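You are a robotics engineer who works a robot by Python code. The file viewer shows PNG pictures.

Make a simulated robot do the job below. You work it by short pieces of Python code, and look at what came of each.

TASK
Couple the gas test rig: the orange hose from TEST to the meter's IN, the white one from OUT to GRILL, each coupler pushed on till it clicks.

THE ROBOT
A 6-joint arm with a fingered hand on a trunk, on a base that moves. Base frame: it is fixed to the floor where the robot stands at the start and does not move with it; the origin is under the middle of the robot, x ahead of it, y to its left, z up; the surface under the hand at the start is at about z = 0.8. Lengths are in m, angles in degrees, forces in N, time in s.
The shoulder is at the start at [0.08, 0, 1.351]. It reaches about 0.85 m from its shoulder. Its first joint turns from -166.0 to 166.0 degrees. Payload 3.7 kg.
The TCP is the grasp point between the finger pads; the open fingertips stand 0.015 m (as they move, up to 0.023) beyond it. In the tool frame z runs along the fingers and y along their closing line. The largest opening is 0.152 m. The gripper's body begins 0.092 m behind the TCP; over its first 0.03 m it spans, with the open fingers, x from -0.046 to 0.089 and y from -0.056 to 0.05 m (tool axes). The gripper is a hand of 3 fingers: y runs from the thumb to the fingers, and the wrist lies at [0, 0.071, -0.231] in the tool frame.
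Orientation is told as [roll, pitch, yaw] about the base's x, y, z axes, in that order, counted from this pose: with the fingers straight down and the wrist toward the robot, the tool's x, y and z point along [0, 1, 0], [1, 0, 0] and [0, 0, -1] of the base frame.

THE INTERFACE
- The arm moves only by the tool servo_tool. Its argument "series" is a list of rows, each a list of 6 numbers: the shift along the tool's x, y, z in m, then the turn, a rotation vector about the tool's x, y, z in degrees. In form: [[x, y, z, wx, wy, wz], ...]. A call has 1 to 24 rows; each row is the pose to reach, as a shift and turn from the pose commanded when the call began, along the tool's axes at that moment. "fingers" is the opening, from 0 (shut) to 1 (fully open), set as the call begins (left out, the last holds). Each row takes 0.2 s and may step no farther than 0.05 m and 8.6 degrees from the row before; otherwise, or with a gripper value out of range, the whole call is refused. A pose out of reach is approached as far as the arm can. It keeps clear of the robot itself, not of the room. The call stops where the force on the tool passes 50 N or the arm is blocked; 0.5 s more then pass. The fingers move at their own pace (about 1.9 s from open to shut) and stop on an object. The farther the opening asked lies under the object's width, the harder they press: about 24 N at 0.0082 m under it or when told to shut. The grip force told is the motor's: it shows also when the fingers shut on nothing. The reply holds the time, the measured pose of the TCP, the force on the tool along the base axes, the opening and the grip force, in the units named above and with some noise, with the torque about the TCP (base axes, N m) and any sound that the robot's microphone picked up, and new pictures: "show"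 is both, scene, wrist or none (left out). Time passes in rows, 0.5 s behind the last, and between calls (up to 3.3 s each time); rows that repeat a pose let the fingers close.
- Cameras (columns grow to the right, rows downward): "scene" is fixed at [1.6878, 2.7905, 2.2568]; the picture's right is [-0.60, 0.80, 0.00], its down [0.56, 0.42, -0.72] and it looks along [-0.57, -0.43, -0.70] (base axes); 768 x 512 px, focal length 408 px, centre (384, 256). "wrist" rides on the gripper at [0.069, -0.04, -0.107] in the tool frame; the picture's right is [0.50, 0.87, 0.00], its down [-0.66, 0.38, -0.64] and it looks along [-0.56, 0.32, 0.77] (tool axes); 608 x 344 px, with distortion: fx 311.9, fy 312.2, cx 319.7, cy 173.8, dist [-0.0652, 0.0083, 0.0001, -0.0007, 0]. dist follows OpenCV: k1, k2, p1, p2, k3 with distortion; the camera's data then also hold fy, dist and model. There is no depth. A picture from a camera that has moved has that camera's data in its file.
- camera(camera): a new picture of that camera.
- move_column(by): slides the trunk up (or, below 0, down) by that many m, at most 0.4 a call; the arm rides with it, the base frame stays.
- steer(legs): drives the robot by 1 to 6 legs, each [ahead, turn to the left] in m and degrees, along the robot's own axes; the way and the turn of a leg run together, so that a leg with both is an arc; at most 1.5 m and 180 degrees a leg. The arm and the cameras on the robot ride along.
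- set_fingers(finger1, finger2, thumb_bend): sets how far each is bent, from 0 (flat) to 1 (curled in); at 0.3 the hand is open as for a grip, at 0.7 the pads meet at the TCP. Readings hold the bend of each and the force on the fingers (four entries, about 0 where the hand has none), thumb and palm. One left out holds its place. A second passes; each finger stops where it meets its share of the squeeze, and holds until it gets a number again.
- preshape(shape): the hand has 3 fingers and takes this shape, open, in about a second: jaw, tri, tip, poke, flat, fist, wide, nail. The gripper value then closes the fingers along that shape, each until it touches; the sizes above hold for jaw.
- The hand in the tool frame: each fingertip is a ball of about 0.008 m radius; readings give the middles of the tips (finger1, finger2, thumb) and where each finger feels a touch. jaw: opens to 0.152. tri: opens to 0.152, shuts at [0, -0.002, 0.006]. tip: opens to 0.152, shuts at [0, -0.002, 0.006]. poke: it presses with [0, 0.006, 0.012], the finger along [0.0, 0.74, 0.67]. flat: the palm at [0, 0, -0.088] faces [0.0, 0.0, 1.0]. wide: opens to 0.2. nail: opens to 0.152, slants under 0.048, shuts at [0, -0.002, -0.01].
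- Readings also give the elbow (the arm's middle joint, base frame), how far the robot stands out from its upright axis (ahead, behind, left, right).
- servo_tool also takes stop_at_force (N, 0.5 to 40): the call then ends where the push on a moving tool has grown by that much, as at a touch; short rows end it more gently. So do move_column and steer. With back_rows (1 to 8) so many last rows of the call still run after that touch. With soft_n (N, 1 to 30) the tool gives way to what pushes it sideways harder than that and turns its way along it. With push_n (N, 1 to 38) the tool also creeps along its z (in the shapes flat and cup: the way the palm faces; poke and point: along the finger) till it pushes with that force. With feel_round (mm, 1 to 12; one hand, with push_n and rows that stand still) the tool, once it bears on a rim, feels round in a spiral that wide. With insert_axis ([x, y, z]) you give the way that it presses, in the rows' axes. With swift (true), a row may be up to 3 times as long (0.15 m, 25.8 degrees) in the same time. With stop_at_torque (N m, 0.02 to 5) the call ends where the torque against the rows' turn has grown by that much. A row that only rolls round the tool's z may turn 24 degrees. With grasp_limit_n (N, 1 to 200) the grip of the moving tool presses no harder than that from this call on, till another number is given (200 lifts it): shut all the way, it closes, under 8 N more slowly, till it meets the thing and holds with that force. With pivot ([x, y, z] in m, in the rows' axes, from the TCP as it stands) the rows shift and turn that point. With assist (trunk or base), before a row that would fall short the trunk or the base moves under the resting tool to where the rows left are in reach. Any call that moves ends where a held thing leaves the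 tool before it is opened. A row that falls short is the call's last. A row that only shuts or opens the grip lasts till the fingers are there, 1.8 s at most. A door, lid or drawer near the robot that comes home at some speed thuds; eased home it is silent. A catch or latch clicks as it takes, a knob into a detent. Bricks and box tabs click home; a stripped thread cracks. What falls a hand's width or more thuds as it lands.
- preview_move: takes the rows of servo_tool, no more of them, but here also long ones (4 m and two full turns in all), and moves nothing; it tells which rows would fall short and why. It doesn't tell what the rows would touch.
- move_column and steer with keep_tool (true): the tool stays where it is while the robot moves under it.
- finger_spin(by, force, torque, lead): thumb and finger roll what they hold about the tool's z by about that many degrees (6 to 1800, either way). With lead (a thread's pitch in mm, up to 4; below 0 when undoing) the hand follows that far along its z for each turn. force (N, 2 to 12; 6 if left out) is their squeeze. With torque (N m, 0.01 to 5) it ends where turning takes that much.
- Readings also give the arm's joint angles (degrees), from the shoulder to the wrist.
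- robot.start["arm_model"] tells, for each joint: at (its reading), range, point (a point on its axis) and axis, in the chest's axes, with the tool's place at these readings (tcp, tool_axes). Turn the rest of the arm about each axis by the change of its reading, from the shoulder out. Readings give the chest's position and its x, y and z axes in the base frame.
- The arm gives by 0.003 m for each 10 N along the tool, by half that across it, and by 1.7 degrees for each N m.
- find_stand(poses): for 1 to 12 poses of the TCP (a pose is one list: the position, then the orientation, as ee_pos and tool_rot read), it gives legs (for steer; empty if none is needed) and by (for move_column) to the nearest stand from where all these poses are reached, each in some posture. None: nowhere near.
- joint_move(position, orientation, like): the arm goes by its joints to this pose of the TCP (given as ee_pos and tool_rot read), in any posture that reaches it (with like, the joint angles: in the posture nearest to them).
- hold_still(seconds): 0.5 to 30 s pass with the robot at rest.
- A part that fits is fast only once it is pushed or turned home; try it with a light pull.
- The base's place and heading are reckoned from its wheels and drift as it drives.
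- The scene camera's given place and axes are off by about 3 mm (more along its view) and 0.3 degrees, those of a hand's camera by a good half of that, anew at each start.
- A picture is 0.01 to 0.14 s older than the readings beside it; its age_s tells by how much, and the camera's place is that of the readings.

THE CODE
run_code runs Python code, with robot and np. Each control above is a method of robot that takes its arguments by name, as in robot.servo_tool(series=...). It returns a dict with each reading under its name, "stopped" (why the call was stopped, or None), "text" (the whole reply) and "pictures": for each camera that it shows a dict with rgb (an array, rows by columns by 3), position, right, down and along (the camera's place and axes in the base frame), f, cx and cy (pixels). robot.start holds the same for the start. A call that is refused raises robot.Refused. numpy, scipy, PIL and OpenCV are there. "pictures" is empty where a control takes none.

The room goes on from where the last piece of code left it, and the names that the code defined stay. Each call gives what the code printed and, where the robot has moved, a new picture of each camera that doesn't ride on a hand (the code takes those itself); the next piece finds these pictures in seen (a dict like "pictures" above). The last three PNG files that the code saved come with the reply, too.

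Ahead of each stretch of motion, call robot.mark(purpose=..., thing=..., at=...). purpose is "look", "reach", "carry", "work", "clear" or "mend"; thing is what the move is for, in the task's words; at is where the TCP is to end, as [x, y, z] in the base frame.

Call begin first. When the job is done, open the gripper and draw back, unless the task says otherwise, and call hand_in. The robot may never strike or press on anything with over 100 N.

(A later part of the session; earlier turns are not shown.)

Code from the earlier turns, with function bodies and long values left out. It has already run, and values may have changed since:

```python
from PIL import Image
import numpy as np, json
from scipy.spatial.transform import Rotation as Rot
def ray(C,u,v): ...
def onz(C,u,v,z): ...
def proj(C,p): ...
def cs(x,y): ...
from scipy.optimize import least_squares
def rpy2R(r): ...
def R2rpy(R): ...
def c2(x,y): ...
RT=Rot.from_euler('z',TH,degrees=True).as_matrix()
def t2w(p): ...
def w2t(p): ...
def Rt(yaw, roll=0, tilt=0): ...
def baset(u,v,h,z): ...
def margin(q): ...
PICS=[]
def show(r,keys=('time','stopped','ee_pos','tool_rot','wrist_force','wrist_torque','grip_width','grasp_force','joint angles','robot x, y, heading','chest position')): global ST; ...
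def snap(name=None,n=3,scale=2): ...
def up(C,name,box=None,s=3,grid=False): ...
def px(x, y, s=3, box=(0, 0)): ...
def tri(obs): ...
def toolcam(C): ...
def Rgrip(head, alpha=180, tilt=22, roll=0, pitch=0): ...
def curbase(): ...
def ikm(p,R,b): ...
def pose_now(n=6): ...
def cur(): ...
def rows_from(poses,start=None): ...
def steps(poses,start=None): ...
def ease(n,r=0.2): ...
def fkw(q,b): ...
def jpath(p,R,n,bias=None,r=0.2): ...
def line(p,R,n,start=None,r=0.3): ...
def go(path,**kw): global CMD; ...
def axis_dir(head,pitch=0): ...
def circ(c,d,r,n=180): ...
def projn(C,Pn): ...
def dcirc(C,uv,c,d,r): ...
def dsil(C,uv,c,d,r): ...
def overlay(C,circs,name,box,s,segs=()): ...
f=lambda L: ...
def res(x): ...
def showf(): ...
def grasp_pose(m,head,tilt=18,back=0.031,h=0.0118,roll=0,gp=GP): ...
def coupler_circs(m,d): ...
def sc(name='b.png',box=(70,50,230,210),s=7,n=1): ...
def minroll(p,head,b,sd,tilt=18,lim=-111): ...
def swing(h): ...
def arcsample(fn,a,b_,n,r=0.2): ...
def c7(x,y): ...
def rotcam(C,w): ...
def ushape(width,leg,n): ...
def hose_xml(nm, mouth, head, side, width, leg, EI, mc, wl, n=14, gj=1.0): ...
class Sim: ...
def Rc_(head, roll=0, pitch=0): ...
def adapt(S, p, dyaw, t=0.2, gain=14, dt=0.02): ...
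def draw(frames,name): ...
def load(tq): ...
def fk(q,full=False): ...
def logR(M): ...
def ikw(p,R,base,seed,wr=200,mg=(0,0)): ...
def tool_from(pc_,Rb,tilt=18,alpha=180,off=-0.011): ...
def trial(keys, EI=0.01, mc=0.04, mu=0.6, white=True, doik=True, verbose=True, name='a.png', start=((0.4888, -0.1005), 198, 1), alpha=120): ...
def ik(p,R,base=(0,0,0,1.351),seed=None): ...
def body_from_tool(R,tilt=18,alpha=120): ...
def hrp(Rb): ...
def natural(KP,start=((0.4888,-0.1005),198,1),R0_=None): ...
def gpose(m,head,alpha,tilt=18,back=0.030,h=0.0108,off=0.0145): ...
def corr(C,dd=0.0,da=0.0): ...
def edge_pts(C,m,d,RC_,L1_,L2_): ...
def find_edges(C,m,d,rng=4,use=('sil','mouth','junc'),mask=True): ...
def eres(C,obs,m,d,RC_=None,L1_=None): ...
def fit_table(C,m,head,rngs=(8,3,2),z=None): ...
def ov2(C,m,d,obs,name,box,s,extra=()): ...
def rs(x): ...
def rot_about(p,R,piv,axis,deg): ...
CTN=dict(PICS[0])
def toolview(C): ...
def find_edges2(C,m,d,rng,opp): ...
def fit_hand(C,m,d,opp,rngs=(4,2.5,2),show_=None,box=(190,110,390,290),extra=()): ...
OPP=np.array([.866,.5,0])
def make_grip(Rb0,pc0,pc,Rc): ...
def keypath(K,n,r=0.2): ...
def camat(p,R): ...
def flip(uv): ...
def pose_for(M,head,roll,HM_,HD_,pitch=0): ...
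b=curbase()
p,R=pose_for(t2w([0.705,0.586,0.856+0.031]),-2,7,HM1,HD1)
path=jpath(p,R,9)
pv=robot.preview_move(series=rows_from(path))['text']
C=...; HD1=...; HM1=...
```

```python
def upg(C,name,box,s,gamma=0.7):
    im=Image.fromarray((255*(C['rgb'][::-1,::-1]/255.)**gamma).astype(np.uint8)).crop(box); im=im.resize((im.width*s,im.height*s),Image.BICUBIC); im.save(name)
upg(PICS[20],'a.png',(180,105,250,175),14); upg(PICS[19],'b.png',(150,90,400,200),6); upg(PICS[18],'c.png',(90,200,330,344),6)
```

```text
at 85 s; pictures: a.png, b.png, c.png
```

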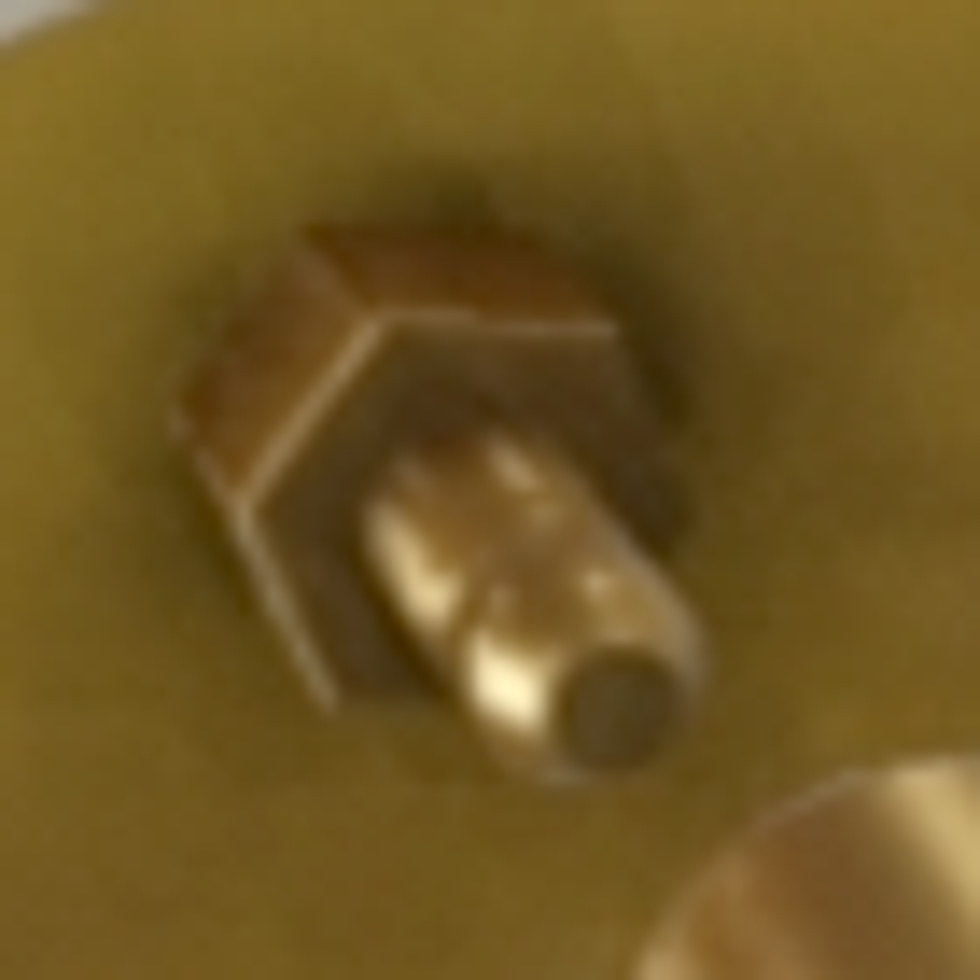

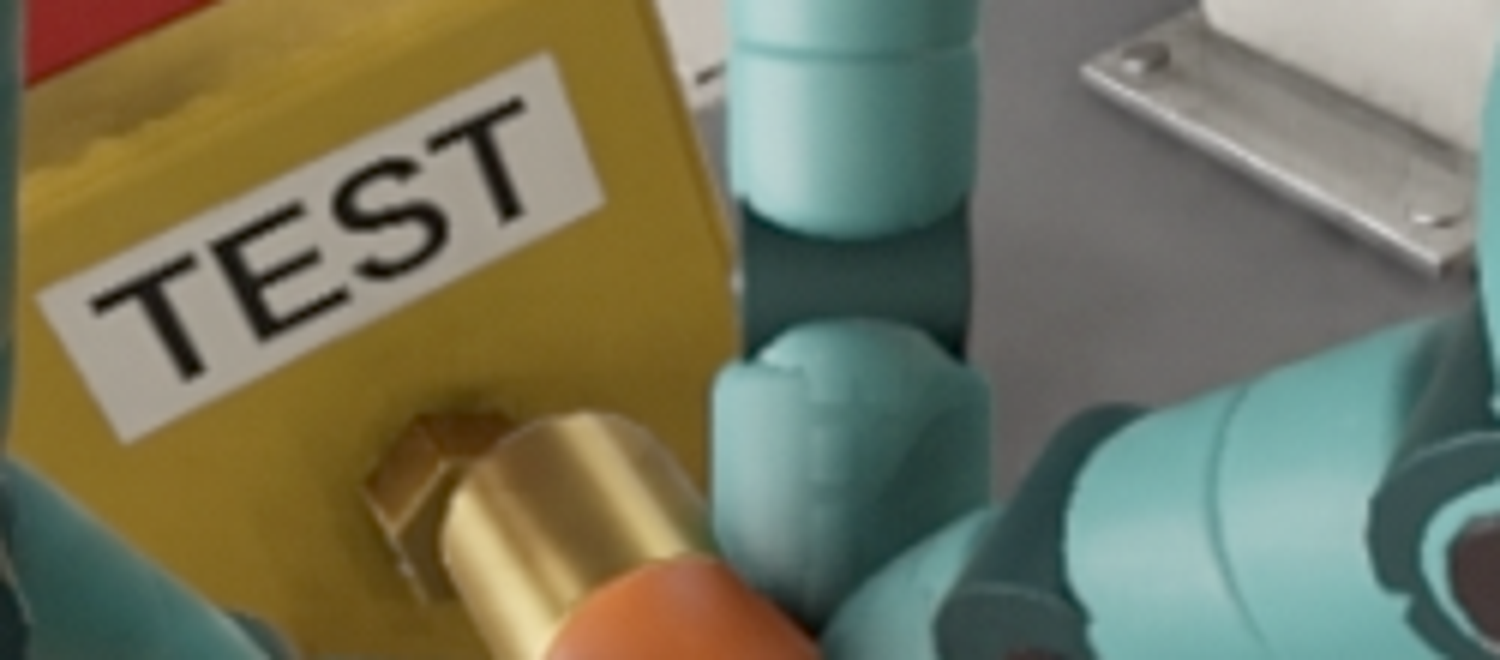

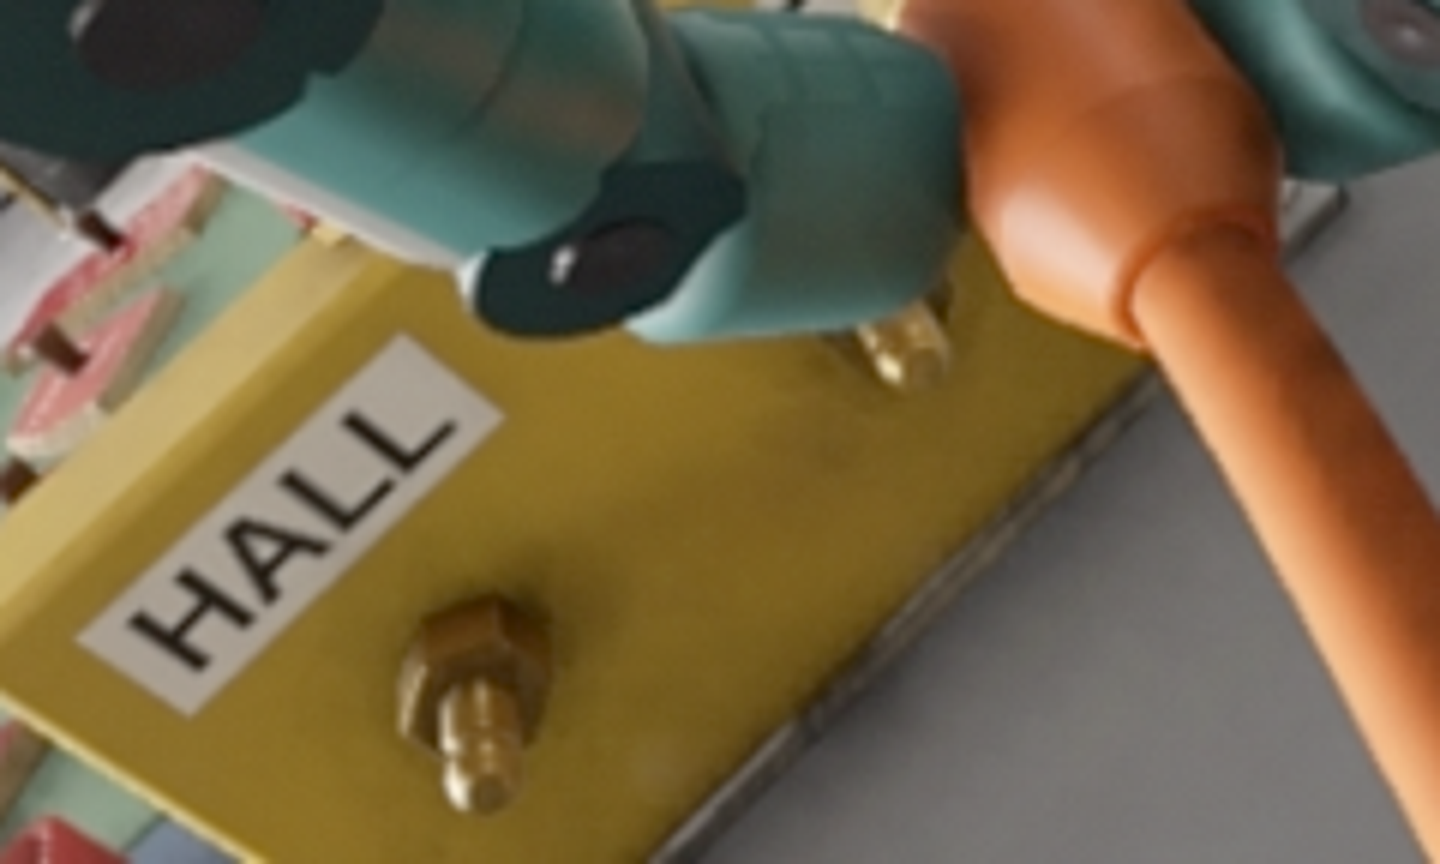

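```python
def P_(k,s,box,**pts): return [(k,n,np.array(px(x,y,s,box))) for n,(x,y) in pts.items()]
OBS=P_(20,14,(180,105),tip=(617,708),f0=(380,315),f1=(615,325),f5=(245,510),f4=(335,712),b0=(298,235),b5=(172,412))+P_(20,5,(130,80),lBR=(529,10))\
 +P_(19,6,(150,90),lTL=(37,295),lBL=(127,445),lBR=(606,203),lTR=(552,52),f0=(447,463),f5=(393,535),f4=(425,603),b0=(418,420),b5=(362,487))\
 +P_(18,6,(90,200),HlTL=(76,638),HlBL=(189,716),HlBR=(505,416),HlTR=(402,332),Htip=(487,793),tip=(925,360),Hf0=(425,665),Hf1=(505,648),Hf5=(402,733))\
 +P_(1,3,(0,0),lTL=(785,337),lBL=(788,366),lBR=(901,391),lTR=(905,360),HlTL=(638,306),HlBL=(644,336),HlBR=(748,359),HlTR=(746,328),tip=(822,452),Htip=(677,420))
def rigpt(n,o,h,g):
    d=axis_dir(h); l=np.cross([0,0,1],d); z=np.array([0,0,1.]); o=t2w(o)
    if n[0]=='H': o=o+l*g['dv']; n=n[1:]
    if n=='tip': return o-g['Ln']*d
    if n[0] in 'fb':
        a=np.radians(60*int(n[1])); return o+(g['Lh']*d if n[0]=='b' else 0)+g['Rh']*(np.cos(a)*z-np.sin(a)*l)
    if n[0]=='l': return o+(g['Lh']-0.0005)*d+z*(g['z1'] if n[1]=='T' else g['z0'])+l*g['lw']*(1 if n[2]=='L' else -1)
GN=['dv','Ln','Lh','Rh','z0','z1','lw']; KS=[18,19,20,1]
def unpack(x):
    g=dict(zip(GN,x[4:11])); cams={}
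    for i,k in enumerate(KS):
        y=x[11+6*i:17+6*i]; D=rotcam(corr(PICS[k]),np.radians(y[3:])); D['position']=D['position']+y[:3]; cams[k]=D
    return x[:3],x[3],g,cams
def rs(x):
    o,h,g,cams=unpack(x); r=[(proj(cams[k],rigpt(n,o,h,g))-uv)/(0.4 if k!=1 else 0.6) for k,n,uv in OBS]
    for i,k in enumerate(KS):
        y=x[11+6*i:17+6*i]; r.append(y/([.0008,.0008,.0006,.08,.08,.08] if k!=1 else [.01,.01,.0008,.08,.08,.7]))
    return np.concatenate(r)
x0=np.r_[0.757,0.586,0.856,-2,0.08,0.022,0.01,0.011,0.02,0.04,0.03,np.zeros(24)]
r=least_squares(rs,x0,x_scale=np.r_[[.001]*3,1,[.001]*7,[.001,.001,.001,.1,.1,.1]*4],loss='soft_l1')
o,h,GEO,cams=unpack(r.x); cov=np.linalg.inv(r.jac.T@r.jac)
print('hex front',o,'head',h,{k:round(v,4) for k,v in GEO.items()},'sd',np.sqrt(np.diag(cov))[:4]); print(r.x[11:].reshape(4,6)); print(r.fun.round(1))
```

```text
hex front [0.7549 0.5856 0.854 ] head 0.07776571233906403 {'dv': np.float64(0.0803), 'Ln': np.float64(0.0195), 'Lh': np.float64(0.0116), 'Rh': np.float64(0.0107), 'z0': np.float64(0.025), 'z1': np.float64(0.0448), 'lw': np.float64(0.0297)} sd [0.0022 0.0006 0.0015 0.2923]
[[ 0.      0.0007 -0.0009 -0.0051  0.0395  0.0285]
 [-0.0003 -0.0002  0.0003 -0.0272  0.0017 -0.0029]
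 [ 0.0003 -0.0003  0.0002  0.0059 -0.0237 -0.0252]
 [-0.0015 -0.0023  0.0001 -0.0129 -0.0019  1.2296]]
[ 0.8  0.3 -0.2 -0.9  0.1 -0.4  1.4 -0.7  0.3  1.7 -2.1  1.7 -0.1  0.2
 -1.  -0.4  0.2 -0.4  0.8  0.6  0.2 -0.2  0.5  0.2 -1.2  0.3 -0.  -0.7
 -1.1 -0.4  0.3  1.8 -0.4 -0.1 -0.  -1.1 -0.3 -0.2  0.7 -0.3  0.4 -0.8
 -1.1  0.4 -0.6 -1.   0.3  0.3  1.4  4.7 -0.6  0.4  0.   0.8  0.3 -0.2
 -0.   0.4  1.6  0.3  0.5  0.1  0.  -0.2 -0.7  0.4  0.3  0.2 -1.7 -2.
 -0.6 -1.   0.   0.9 -1.5 -0.1  0.5  0.4 -0.4 -0.2  0.5 -0.3  0.  -0.
  0.4 -0.4  0.3  0.1 -0.3 -0.3 -0.1 -0.2  0.1 -0.2 -0.   1.8]
at 85 s; pictures: none, as the robot has not moved
```

```python
def to_tool(Cadj,pw):
    q=np.array(pw)-Cadj['position']; D=corr(CTN)
    return D['position']+(q@Cadj['right'])*D['right']+(q@Cadj['down'])*D['down']+(q@Cadj['along'])*D['along']
pc,Rc=cur()
hexw=t2w(o); v=hexw-cams[20]['position']; hexw=cams[20]['position']+v*(0.8545-cams[20]['position'][2])/v[2]
hex_t=to_tool(cams[20],hexw); HEX=pc+Rc@hex_t; PH=-0.3; PD=axis_dir(PH); TIP=HEX-GEO['Ln']*PD
print('hex',w2t(HEX),'tip',w2t(TIP))
HM2,HD2=fit_hand(PICS[19],HM1,HD1,OPP); HM3,HD3=fit_hand(PICS[20],HM1,HD1,OPP,show_='b.png')
HMu=(HM2+HM3)/2; HDu=(HD2+HD3); HDu/=np.linalg.norm(HDu); rayv=HMu-corr(CTN)['position']; rayv/=np.linalg.norm(rayv)
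print('centre z',(HMu-0.031*HDu)[2]); HMu=HMu-rayv*((HMu-0.031*HDu)[2]-0.008)/rayv[2]
print('mouth now',w2t(pc+Rc@HMu),RT.T@Rc@HDu)
for s in (-0.01,0,0.02):
    p,R=pose_for(TIP+s*PD,PH,7,HMu,HDu); print(s,ik(p,R,curbase(),ST['joint angles']))
```

```text
hex [0.7537 0.5874 0.8551] tip [0.7342 0.5875 0.8551]
in hand: mouth [-0.0034  0.0299  0.0153] dir [-0.537   0.8116  0.2301] n 34 med 0.23 moved [ 0.3 -0.3 -0.8] turned [-0.1  0.4]
in hand: mouth [-0.0035  0.0299  0.0158] dir [-0.5362  0.8102  0.2367] n 35 med 0.17 moved [ 0.1 -0.2 -0.4] turned [-0.1  0. ]
centre z 0.00831196573781703
mouth now [0.7028 0.5856 0.8583] [ 0.9983 -0.0543  0.0189]
-0.01 (array([  -5.7518,   38.2716,    0.    ,   46.7535,  -11.6873, -107.1257,
        -25.0449]), np.float64(1.7697407232846848e-13))
0 (array([  -5.5875,   41.4646,    0.    ,   40.4963,  -11.5781, -104.0915,
        -24.5694]), np.float64(2.438255534097708e-13))
0.02 (array([ -5.2768,  54.1159,   0.    ,  13.5   , -11.3438, -89.8885,
       -21.9877]), np.float64(0.39946952799656493))
at 85 s; pictures: b.png
```

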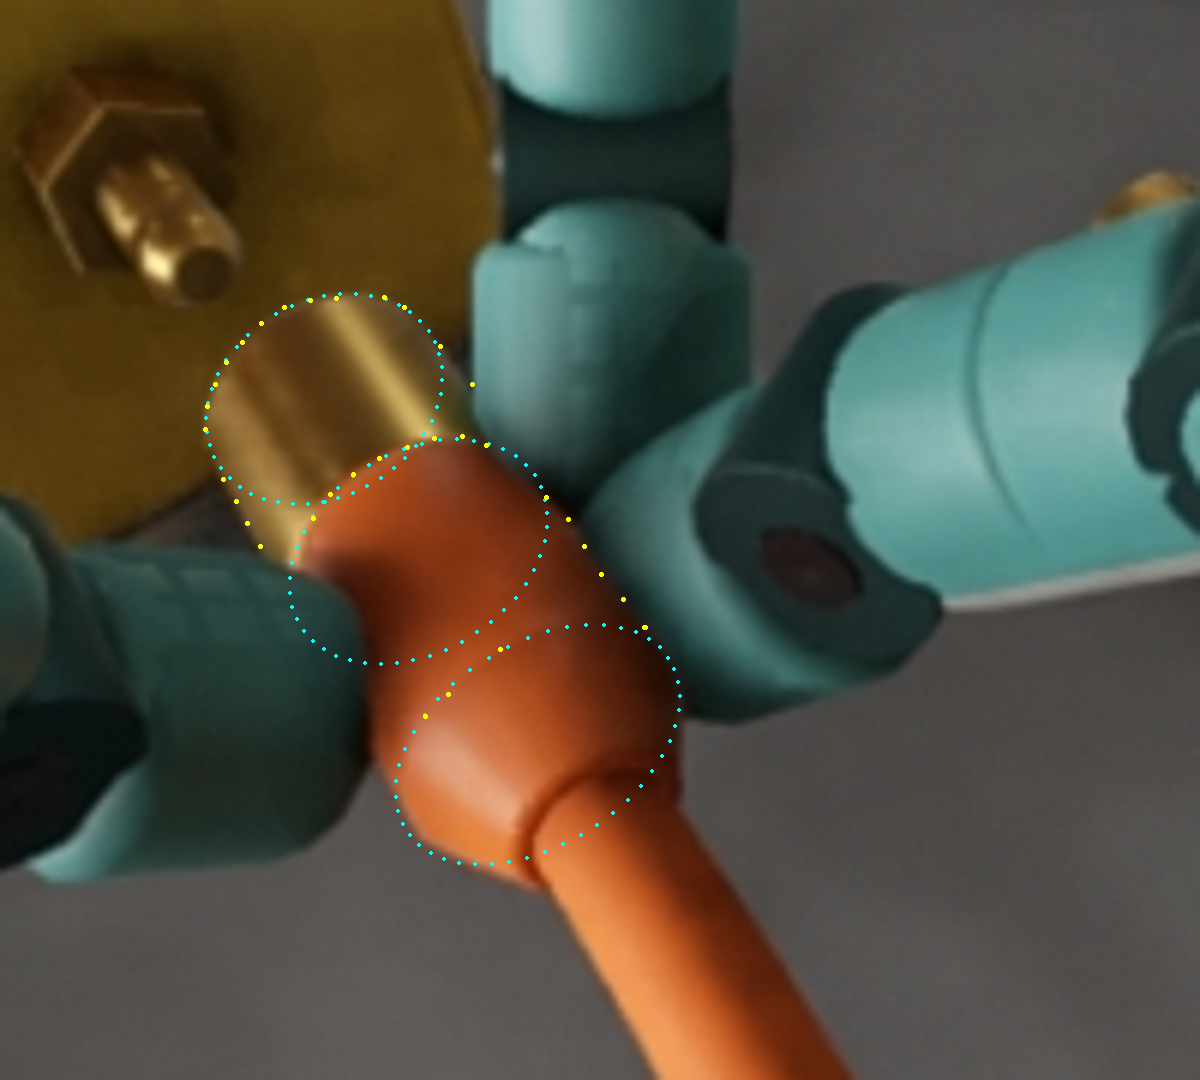

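```python
b=curbase()
for dz in (0,-0.01,-0.02):
  for roll in (7,12,17):
    out=[]
    for s in (-0.012,0,0.02,0.027):
        p,R=pose_for(TIP+s*PD,PH,roll,HMu,HDu); q,e_=ik(p,R,b[:3]+(b[3]+dz,),ST['joint angles']); out.append(f'q4 {q[3]:.0f} q6 {q[5]:.0f} e{e_:.1f}')
    print(dz,roll,out)
```

```text
0 7 ['q4 48 q6 -108 e0.0', 'q4 40 q6 -104 e0.0', 'q4 14 q6 -90 e0.4', 'q4 14 q6 -89 e4.5']
0 12 ['q4 49 q6 -107 e0.0', 'q4 42 q6 -103 e0.0', 'q4 20 q6 -92 e0.0', 'q4 14 q6 -88 e3.5']
0 17 ['q4 49 q6 -106 e0.0', 'q4 42 q6 -102 e0.0', 'q4 19 q6 -90 e0.0', 'q4 14 q6 -87 e3.7']
-0.01 7 ['q4 51 q6 -110 e0.0', 'q4 44 q6 -107 e0.0', 'q4 27 q6 -98 e0.0', 'q4 14 q6 -91 e1.2']
-0.01 12 ['q4 52 q6 -110 e0.0', 'q4 46 q6 -106 e0.0', 'q4 30 q6 -98 e0.0', 'q4 14 q6 -90 e0.1']
-0.01 17 ['q4 52 q6 -108 e0.0', 'q4 45 q6 -105 e0.0', 'q4 29 q6 -97 e0.0', 'q4 14 q6 -88 e0.3']
-0.02 7 ['q4 54 q6 -113 e0.0', 'q4 48 q6 -110 e0.0', 'q4 34 q6 -103 e0.0', 'q4 25 q6 -98 e0.0']
-0.02 12 ['q4 55 q6 -112 e0.0', 'q4 49 q6 -109 e0.0', 'q4 35 q6 -102 e0.0', 'q4 28 q6 -98 e0.0']
-0.02 17 ['q4 55 q6 -111 e0.0', 'q4 49 q6 -108 e0.0', 'q4 35 q6 -101 e0.0', 'q4 28 q6 -97 e0.0']
at 85 s; pictures: none, as the robot has not moved
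```

```python
ROLL=9
p,R=pose_for(TIP-0.012*PD+[0,0,0.02],PH,ROLL,HMu,HDu); go(line(p,R,4))
show(robot.move_column(by=-0.02)); C=snap(n=1)
def port_marks(hex_,d_,zup):
    l=np.cross(zup,d_); V_=[hex_+GEO['Rh']*(np.cos(a)*zup-np.sin(a)*l) for a in np.radians(np.arange(0,361,60))]
    return [(V_[i],V_[i+1]) for i in range(6)]+[(V_[i],V_[i]+GEO['Lh']*d_) for i in (0,1,5)],[(hex_-GEO['Ln']*d_,d_,0.003)]
def show_port(C,HEX_,PD_,name='a.png',box=(170,100,370,280),s=6,hand=None):
    pc,Rc=np.array(C['st']['ee_pos']),rpy2R(C['st']['tool_rot']); D=toolview(C); D['rgb']=(255*(D['rgb']/255.)**0.75).astype(np.uint8)
    sg,ci=port_marks(Rc.T@(HEX_-pc),Rc.T@PD_,Rc.T@np.array([0,0,1.])); overlay(D,ci+(coupler_circs(*hand) if hand else []),name,box,s,sg)
HM3,HD3=fit_hand(C,HM3,HD3,OPP); show_port(C,HEX,PD,hand=(HM3,HD3)); upg(C,'b.png',(185,115,255,185),14)
pc,Rc=cur(); print('mouth - tip',w2t(pc+Rc@HMu-TIP),RT.T@Rc@HDu)
```

```text
{'time': 85.8, 'stopped': None, 'ee_pos': [0.8693, 0.2218, 0.883], 'tool_rot': [-0.1, -16.2, 6.7], 'wrist_force': [-0.5, 0.6, -0.8], 'wrist_torque': [-0.01, -0.02, 0.0], 'grip_width': 0.01, 'grasp_force': 24.5, 'joint angles': [-4.8, 36.0, 0.0, 55.4, -10.8, -112.9, -27.0], 'robot x, y, heading': [0.3348, 0.4063, -22.9], 'chest position': [0.332, 0.4073, 1.4068]}
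  table frame [0.6921 0.5708 0.883 ]
{'time': 86.7, 'stopped': None, 'ee_pos': [0.8689, 0.2238, 0.8636], 'tool_rot': [0.2, -15.9, 6.4], 'wrist_force': [0.7, -0.4, -1.5], 'wrist_torque': [-0.03, -0.01, -0.01], 'grip_width': 0.01, 'grasp_force': 23.8, 'joint angles': [-4.8, 36.2, 0.0, 55.3, -10.6, -113.3, -27.1], 'robot x, y, heading': [0.3349, 0.4063, -22.9], 'chest position': [0.3329, 0.4078, 1.3867]}
  table frame [0.6909 0.5725 0.8636]
pic 21 cam [0.5977 0.5941 0.9551]
in hand: mouth [-0.0034  0.0296  0.0157] dir [-0.5419  0.8041  0.2444] n 32 med 0.18 moved [ 0.1 -0.3 -0.1] turned [-0.5 -0.5]
mouth - tip [-0.0137 -0.0006  0.0019] [ 0.9999 -0.0139 -0.0041]
at 87 s; pictures: scene, a.png, b.png
```

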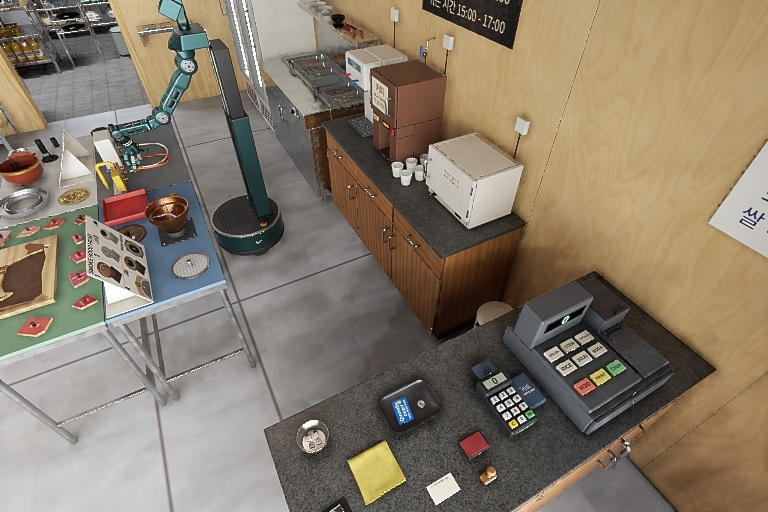

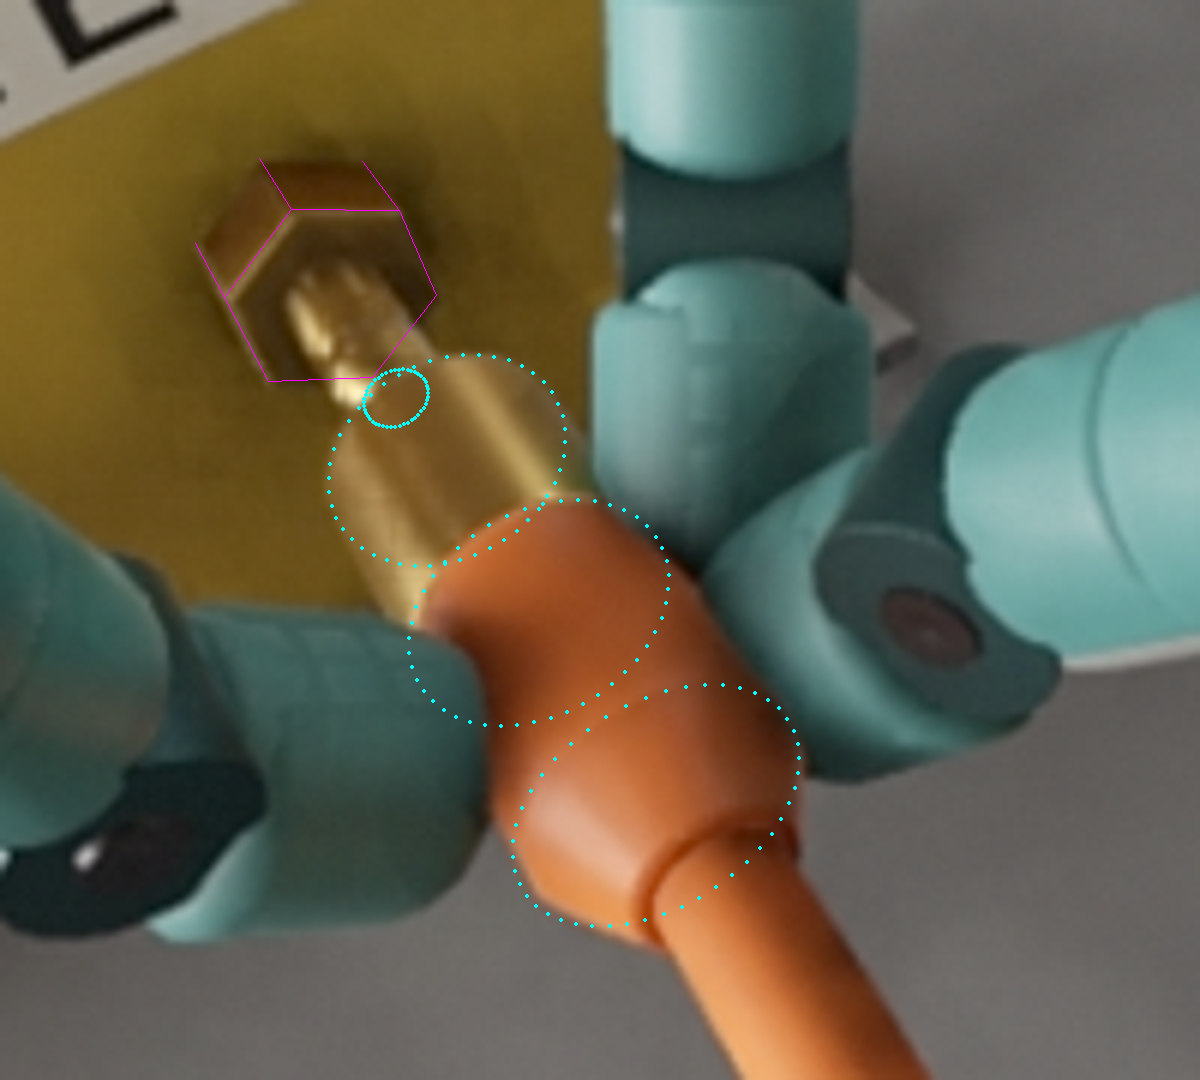

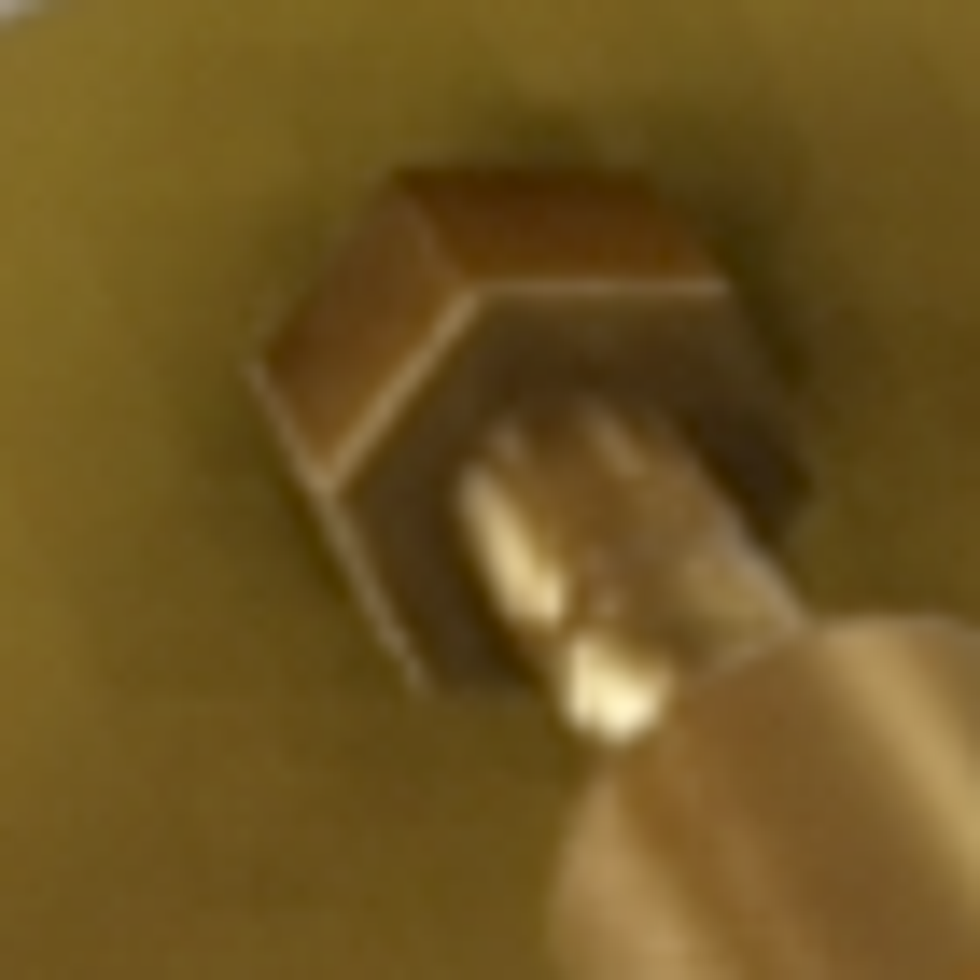

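```python
robot.mark(purpose='work',thing='orange coupler onto TEST',at=pose_for(HEX,PH,ROLL,HMu,HDu)[0].tolist())
HDu=HD3.copy(); HMu=HMu+np.array([0,-0.0002,0])
path=line(*pose_for(TIP-0.005*PD,PH,ROLL,HMu,HDu),3,r=0.01)+[pose_for(TIP+s*PD,PH,ROLL,HMu,HDu) for s in np.arange(-0.003,0.0111,0.002)]
go(path,stop_at_force=5); showf()
def state(C=None):
    pc,Rc=cur(); print('force (table)',w2t(ST.get('mean force',ST['wrist_force'])).round(1),'mouth - tip by first grip',(w2t(pc+Rc@HMu-TIP)*1000).round(1))
state(); C=snap(n=1); HM3,HD3=fit_hand(C,HM3,HD3,OPP); show_port(C,HEX,PD,hand=(HM3,HD3))
```

```text
{'time': 89.6, 'stopped': "stopped in row 11: the force on the tool changed by as much as was asked; the commanded pose now lies on the row's line, as far along as the tool got", 'ee_pos': [0.8901, 0.2137, 0.8596], 'tool_rot': [-0.5, -16.8, 7.5], 'wrist_force': [1.5, -2.2, 0.3], 'wrist_torque': [-0.01, -0.04, -0.07], 'grip_width': 0.0103, 'grasp_force': 24.6, 'joint angles': [-4.6, 41.1, 0.0, 45.2, -10.8, -106.9, -27.0], 'robot x, y, heading': [0.3349, 0.4063, -22.9], 'chest position': [0.3333, 0.4075, 1.3868]}
  table frame [0.7144 0.5723 0.8596]
{'bend': [0.6, 0.71, 0.7], 'finger forces': [19.8, 0.1, 0.0, 0.0, 0.0, 0.0], 'fingertips': [[0.0236, 0.0151, 0.0051], [-0.0054, 0.0037, 0.0049], [0.0003, -0.0061, 0.0055]], 'touch': [[0.0197, 0.0112, 0.0063], None, None]}
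force (table) [ 2.3 -1.4  0.3] mouth - tip by first grip [ 9.6 -0.3 -1.6]
pic 22 cam [0.6191 0.5933 0.9496]
in hand: mouth [-0.0042  0.0307  0.0155] dir [-0.5422  0.8156  0.202 ] n 33 med 0.15 moved [-0.8  1.1 -0.2] turned [0.4 2.5]
at 90 s; pictures: scene, a.png
```

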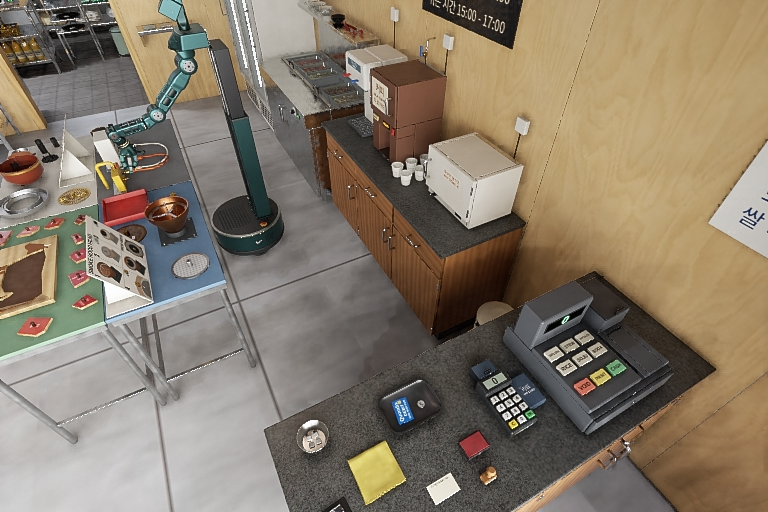

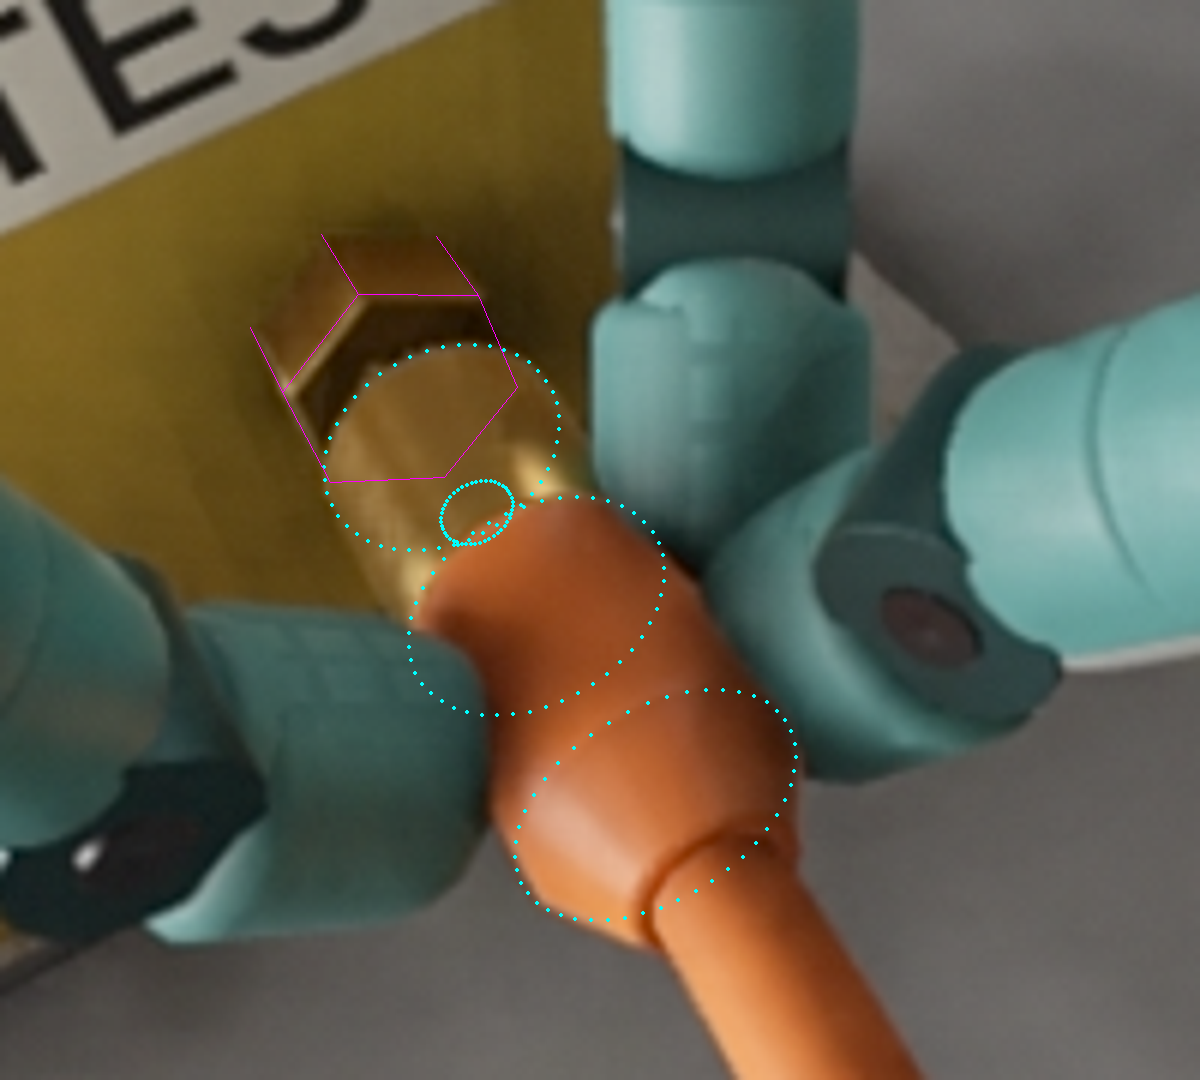

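```python
def push(dist,n,lift=(0,0,0),**kw):
    pc,Rc=cur(); lift=t2w(lift)
    rows=[np.r_[Rc.T@(PD*dist*(i+1)/n+lift*min(1,(i+1)/2)),0,0,0].round(5).tolist() for i in range(n)]
    r=robot.servo_tool(series=rows,**kw); show(r); return r
push(0.013,8,lift=(0,0,0.001),stop_at_force=22); showf(); state()
C=snap(n=1); HM4,HD4=fit_hand(C,HM3,HD3,OPP); show_port(C,HEX,PD,hand=(HM4,HD4)); upg(C,'b.png',(200,125,300,225),10)
```

```text
{'time': 91.9, 'stopped': None, 'ee_pos': [0.8961, 0.2111, 0.8614], 'tool_rot': [0.0, -16.3, 7.9], 'wrist_force': [-8.5, 5.4, 0.8], 'wrist_torque': [0.01, -0.01, 0.1], 'grip_width': 0.0104, 'grasp_force': 23.7, 'joint angles': [-4.4, 45.0, 0.0, 37.3, -10.6, -103.5, -26.8], 'robot x, y, heading': [0.3348, 0.4064, -22.9], 'chest position': [0.3302, 0.4086, 1.3878]}
  table frame [0.7209 0.5725 0.8614]
{'bend': [0.6, 0.71, 0.7], 'finger forces': [20.1, 0.0, 0.0, 0.0, 0.0, 0.0], 'fingertips': [[0.0236, 0.0151, 0.0051], [-0.005, 0.0039, 0.0045], [-0.0004, -0.0058, 0.0056]], 'touch': [[0.0201, 0.0116, 0.0061], None, None]}
force (table) [-10.    1.3   0.8] mouth - tip by first grip [15.9  0.2 -0.1]
pic 23 cam [0.6248 0.5933 0.9508]
in hand: mouth [-0.0037  0.0299  0.0152] dir [-0.5431  0.8143  0.2047] n 33 med 0.11 moved [ 0.5 -0.8 -0.3] turned [-0.1 -0.2]
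at 92 s; pictures: scene, a.png, b.png
```

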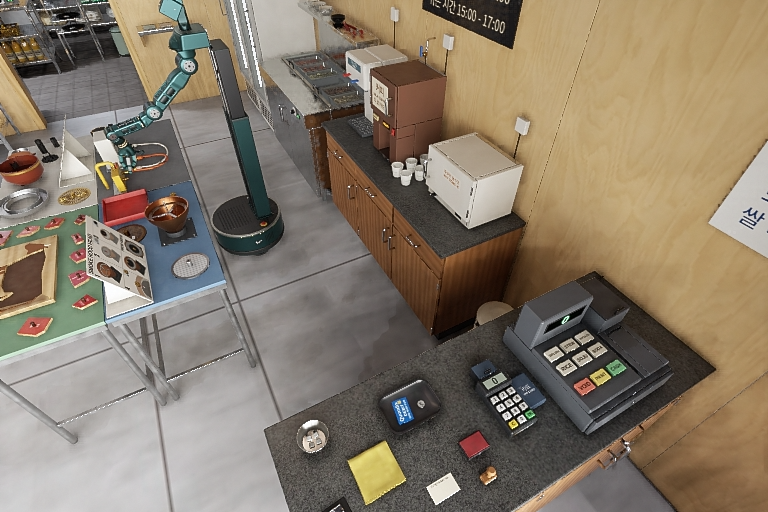

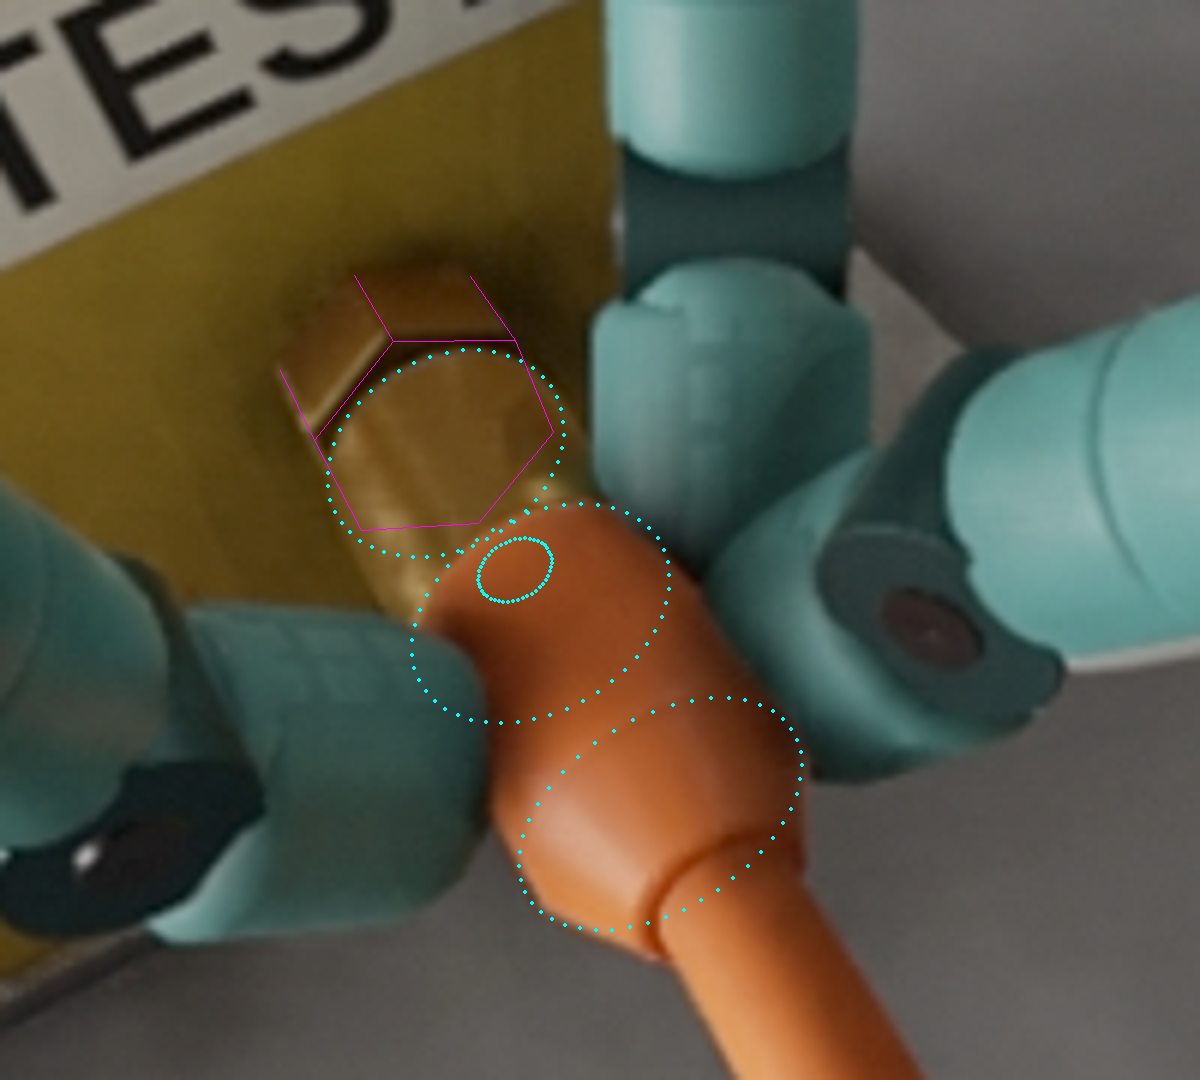

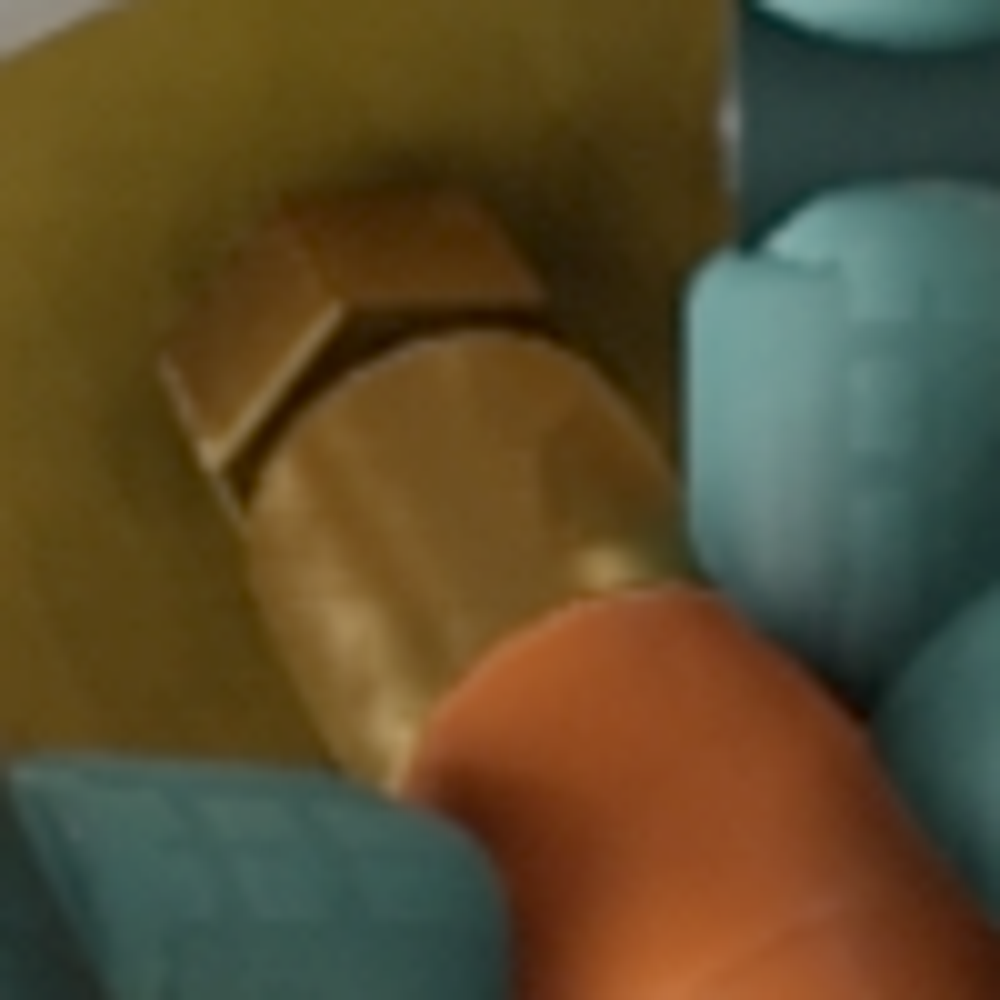

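```python
push(0.010,7,stop_at_force=14); showf(); state()
C=snap(n=1); HM4,HD4=fit_hand(C,HM4,HD4,OPP); upg(C,'b.png',(200,125,300,225),10)
```

```text
{'time': 93.9, 'stopped': None, 'ee_pos': [0.9007, 0.2091, 0.8601], 'tool_rot': [0.3, -15.9, 8.0], 'wrist_force': [-16.6, 9.3, 2.7], 'wrist_torque': [0.06, 0.05, 0.21], 'grip_width': 0.01, 'grasp_force': 24.1, 'joint angles': [-4.2, 50.0, 0.0, 26.4, -10.5, -98.4, -26.4], 'robot x, y, heading': [0.3348, 0.4064, -22.9], 'chest position': [0.3275, 0.4104, 1.3879]}
  table frame [0.7259 0.5727 0.8601]
heard snap
{'bend': [0.6, 0.72, 0.7], 'finger forces': [21.2, 0.1, 0.0, 0.0, 0.1, 0.0], 'fingertips': [[0.0236, 0.0151, 0.0051], [-0.005, 0.0039, 0.0045], [-0.0004, -0.0058, 0.0056]], 'touch': [[0.02, 0.0109, 0.006], None, None]}
force (table) [-19.    1.3   2.7] mouth - tip by first grip [20.8  0.4 -1.6]
pic 24 cam [0.6317 0.5927 0.9519]
in hand: mouth [-0.0027  0.028   0.0137] dir [-0.5609  0.7986  0.2182] n 31 med 0.24 moved [ 1.  -1.8 -1.5] turned [-1.3 -0.8]
at 94 s; pictures: scene, b.png
```

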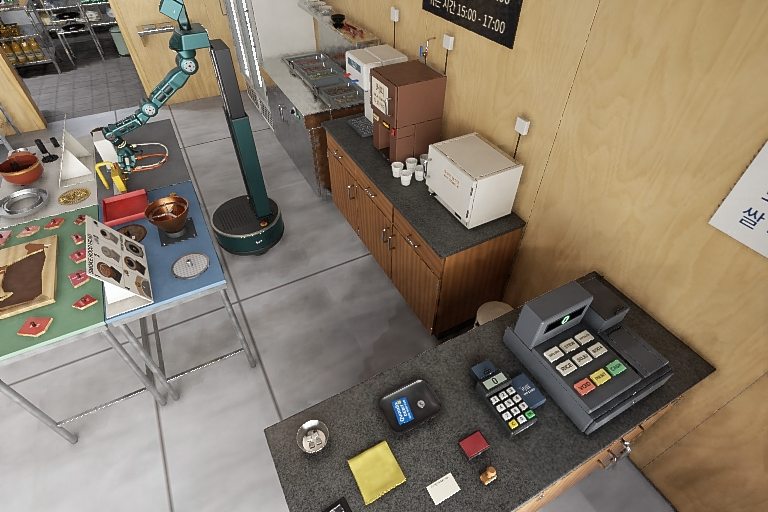

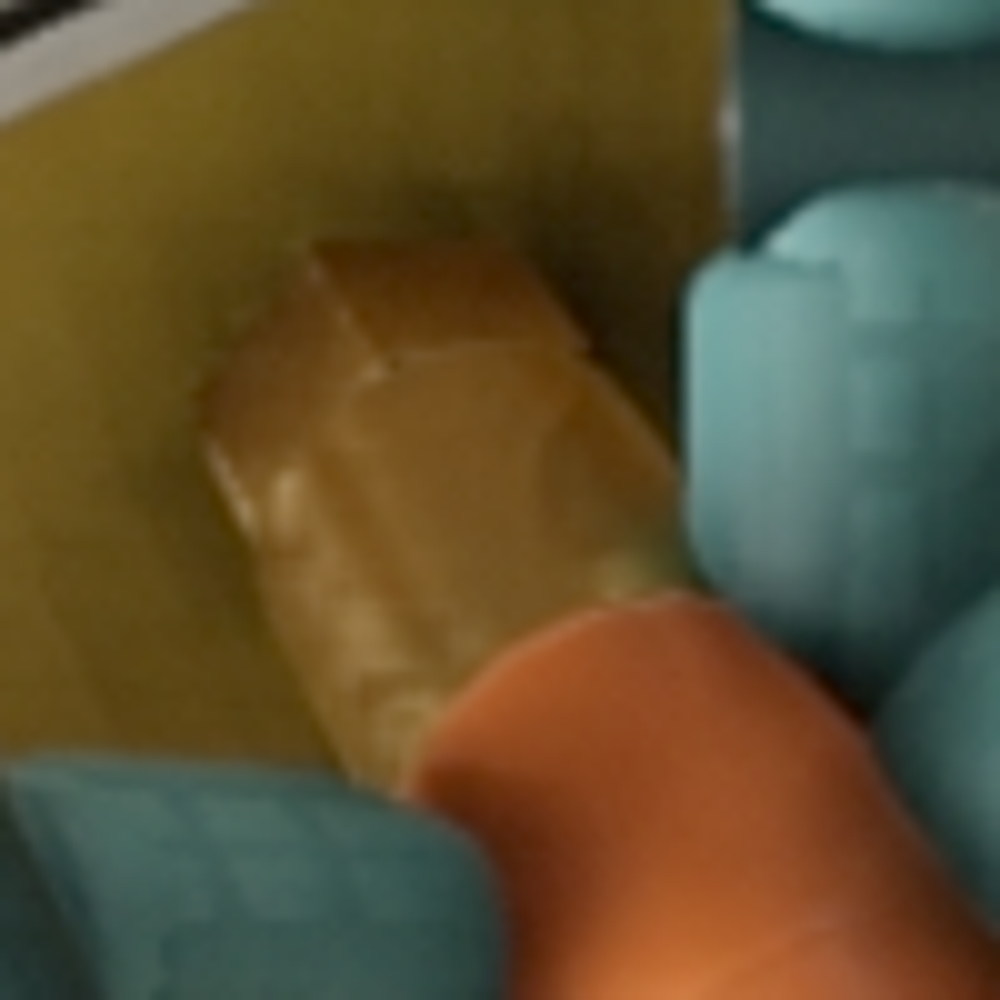

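```python
push(-0.020,7); showf(); state()
C=snap(n=1); upg(C,'b.png',(200,125,300,225),10); up(C,'a.png'); sc('c.png')
```

```text
{'time': 95.5, 'stopped': None, 'ee_pos': [0.8985, 0.2099, 0.861], 'tool_rot': [-0.8, -17.3, 7.6], 'wrist_force': [9.9, -3.2, -0.8], 'wrist_torque': [-0.04, -0.04, -0.13], 'grip_width': 0.0101, 'grasp_force': 23.5, 'joint angles': [-4.5, 42.6, 0.0, 42.7, -10.7, -105.3, -26.6], 'robot x, y, heading': [0.335, 0.4063, -23.0], 'chest position': [0.3357, 0.4071, 1.3872]}
  table frame [0.7236 0.5725 0.861 ]
{'bend': [0.6, 0.71, 0.7], 'finger forces': [20.3, 0.0, 0.0, 0.1, 0.0, 0.1], 'fingertips': [[0.0236, 0.0151, 0.0051], [-0.0049, 0.003, 0.0054], [0.0, -0.0057, 0.0044]], 'touch': [[0.0203, 0.0104, 0.0063], None, None]}
force (table) [10.3  1.3 -0.8] mouth - tip by first grip [18.8 -0.2  0.1]
pic 25 cam [0.6266 0.593  0.9483]
at 96 s; pictures: scene, b.png, a.png, c.png
```

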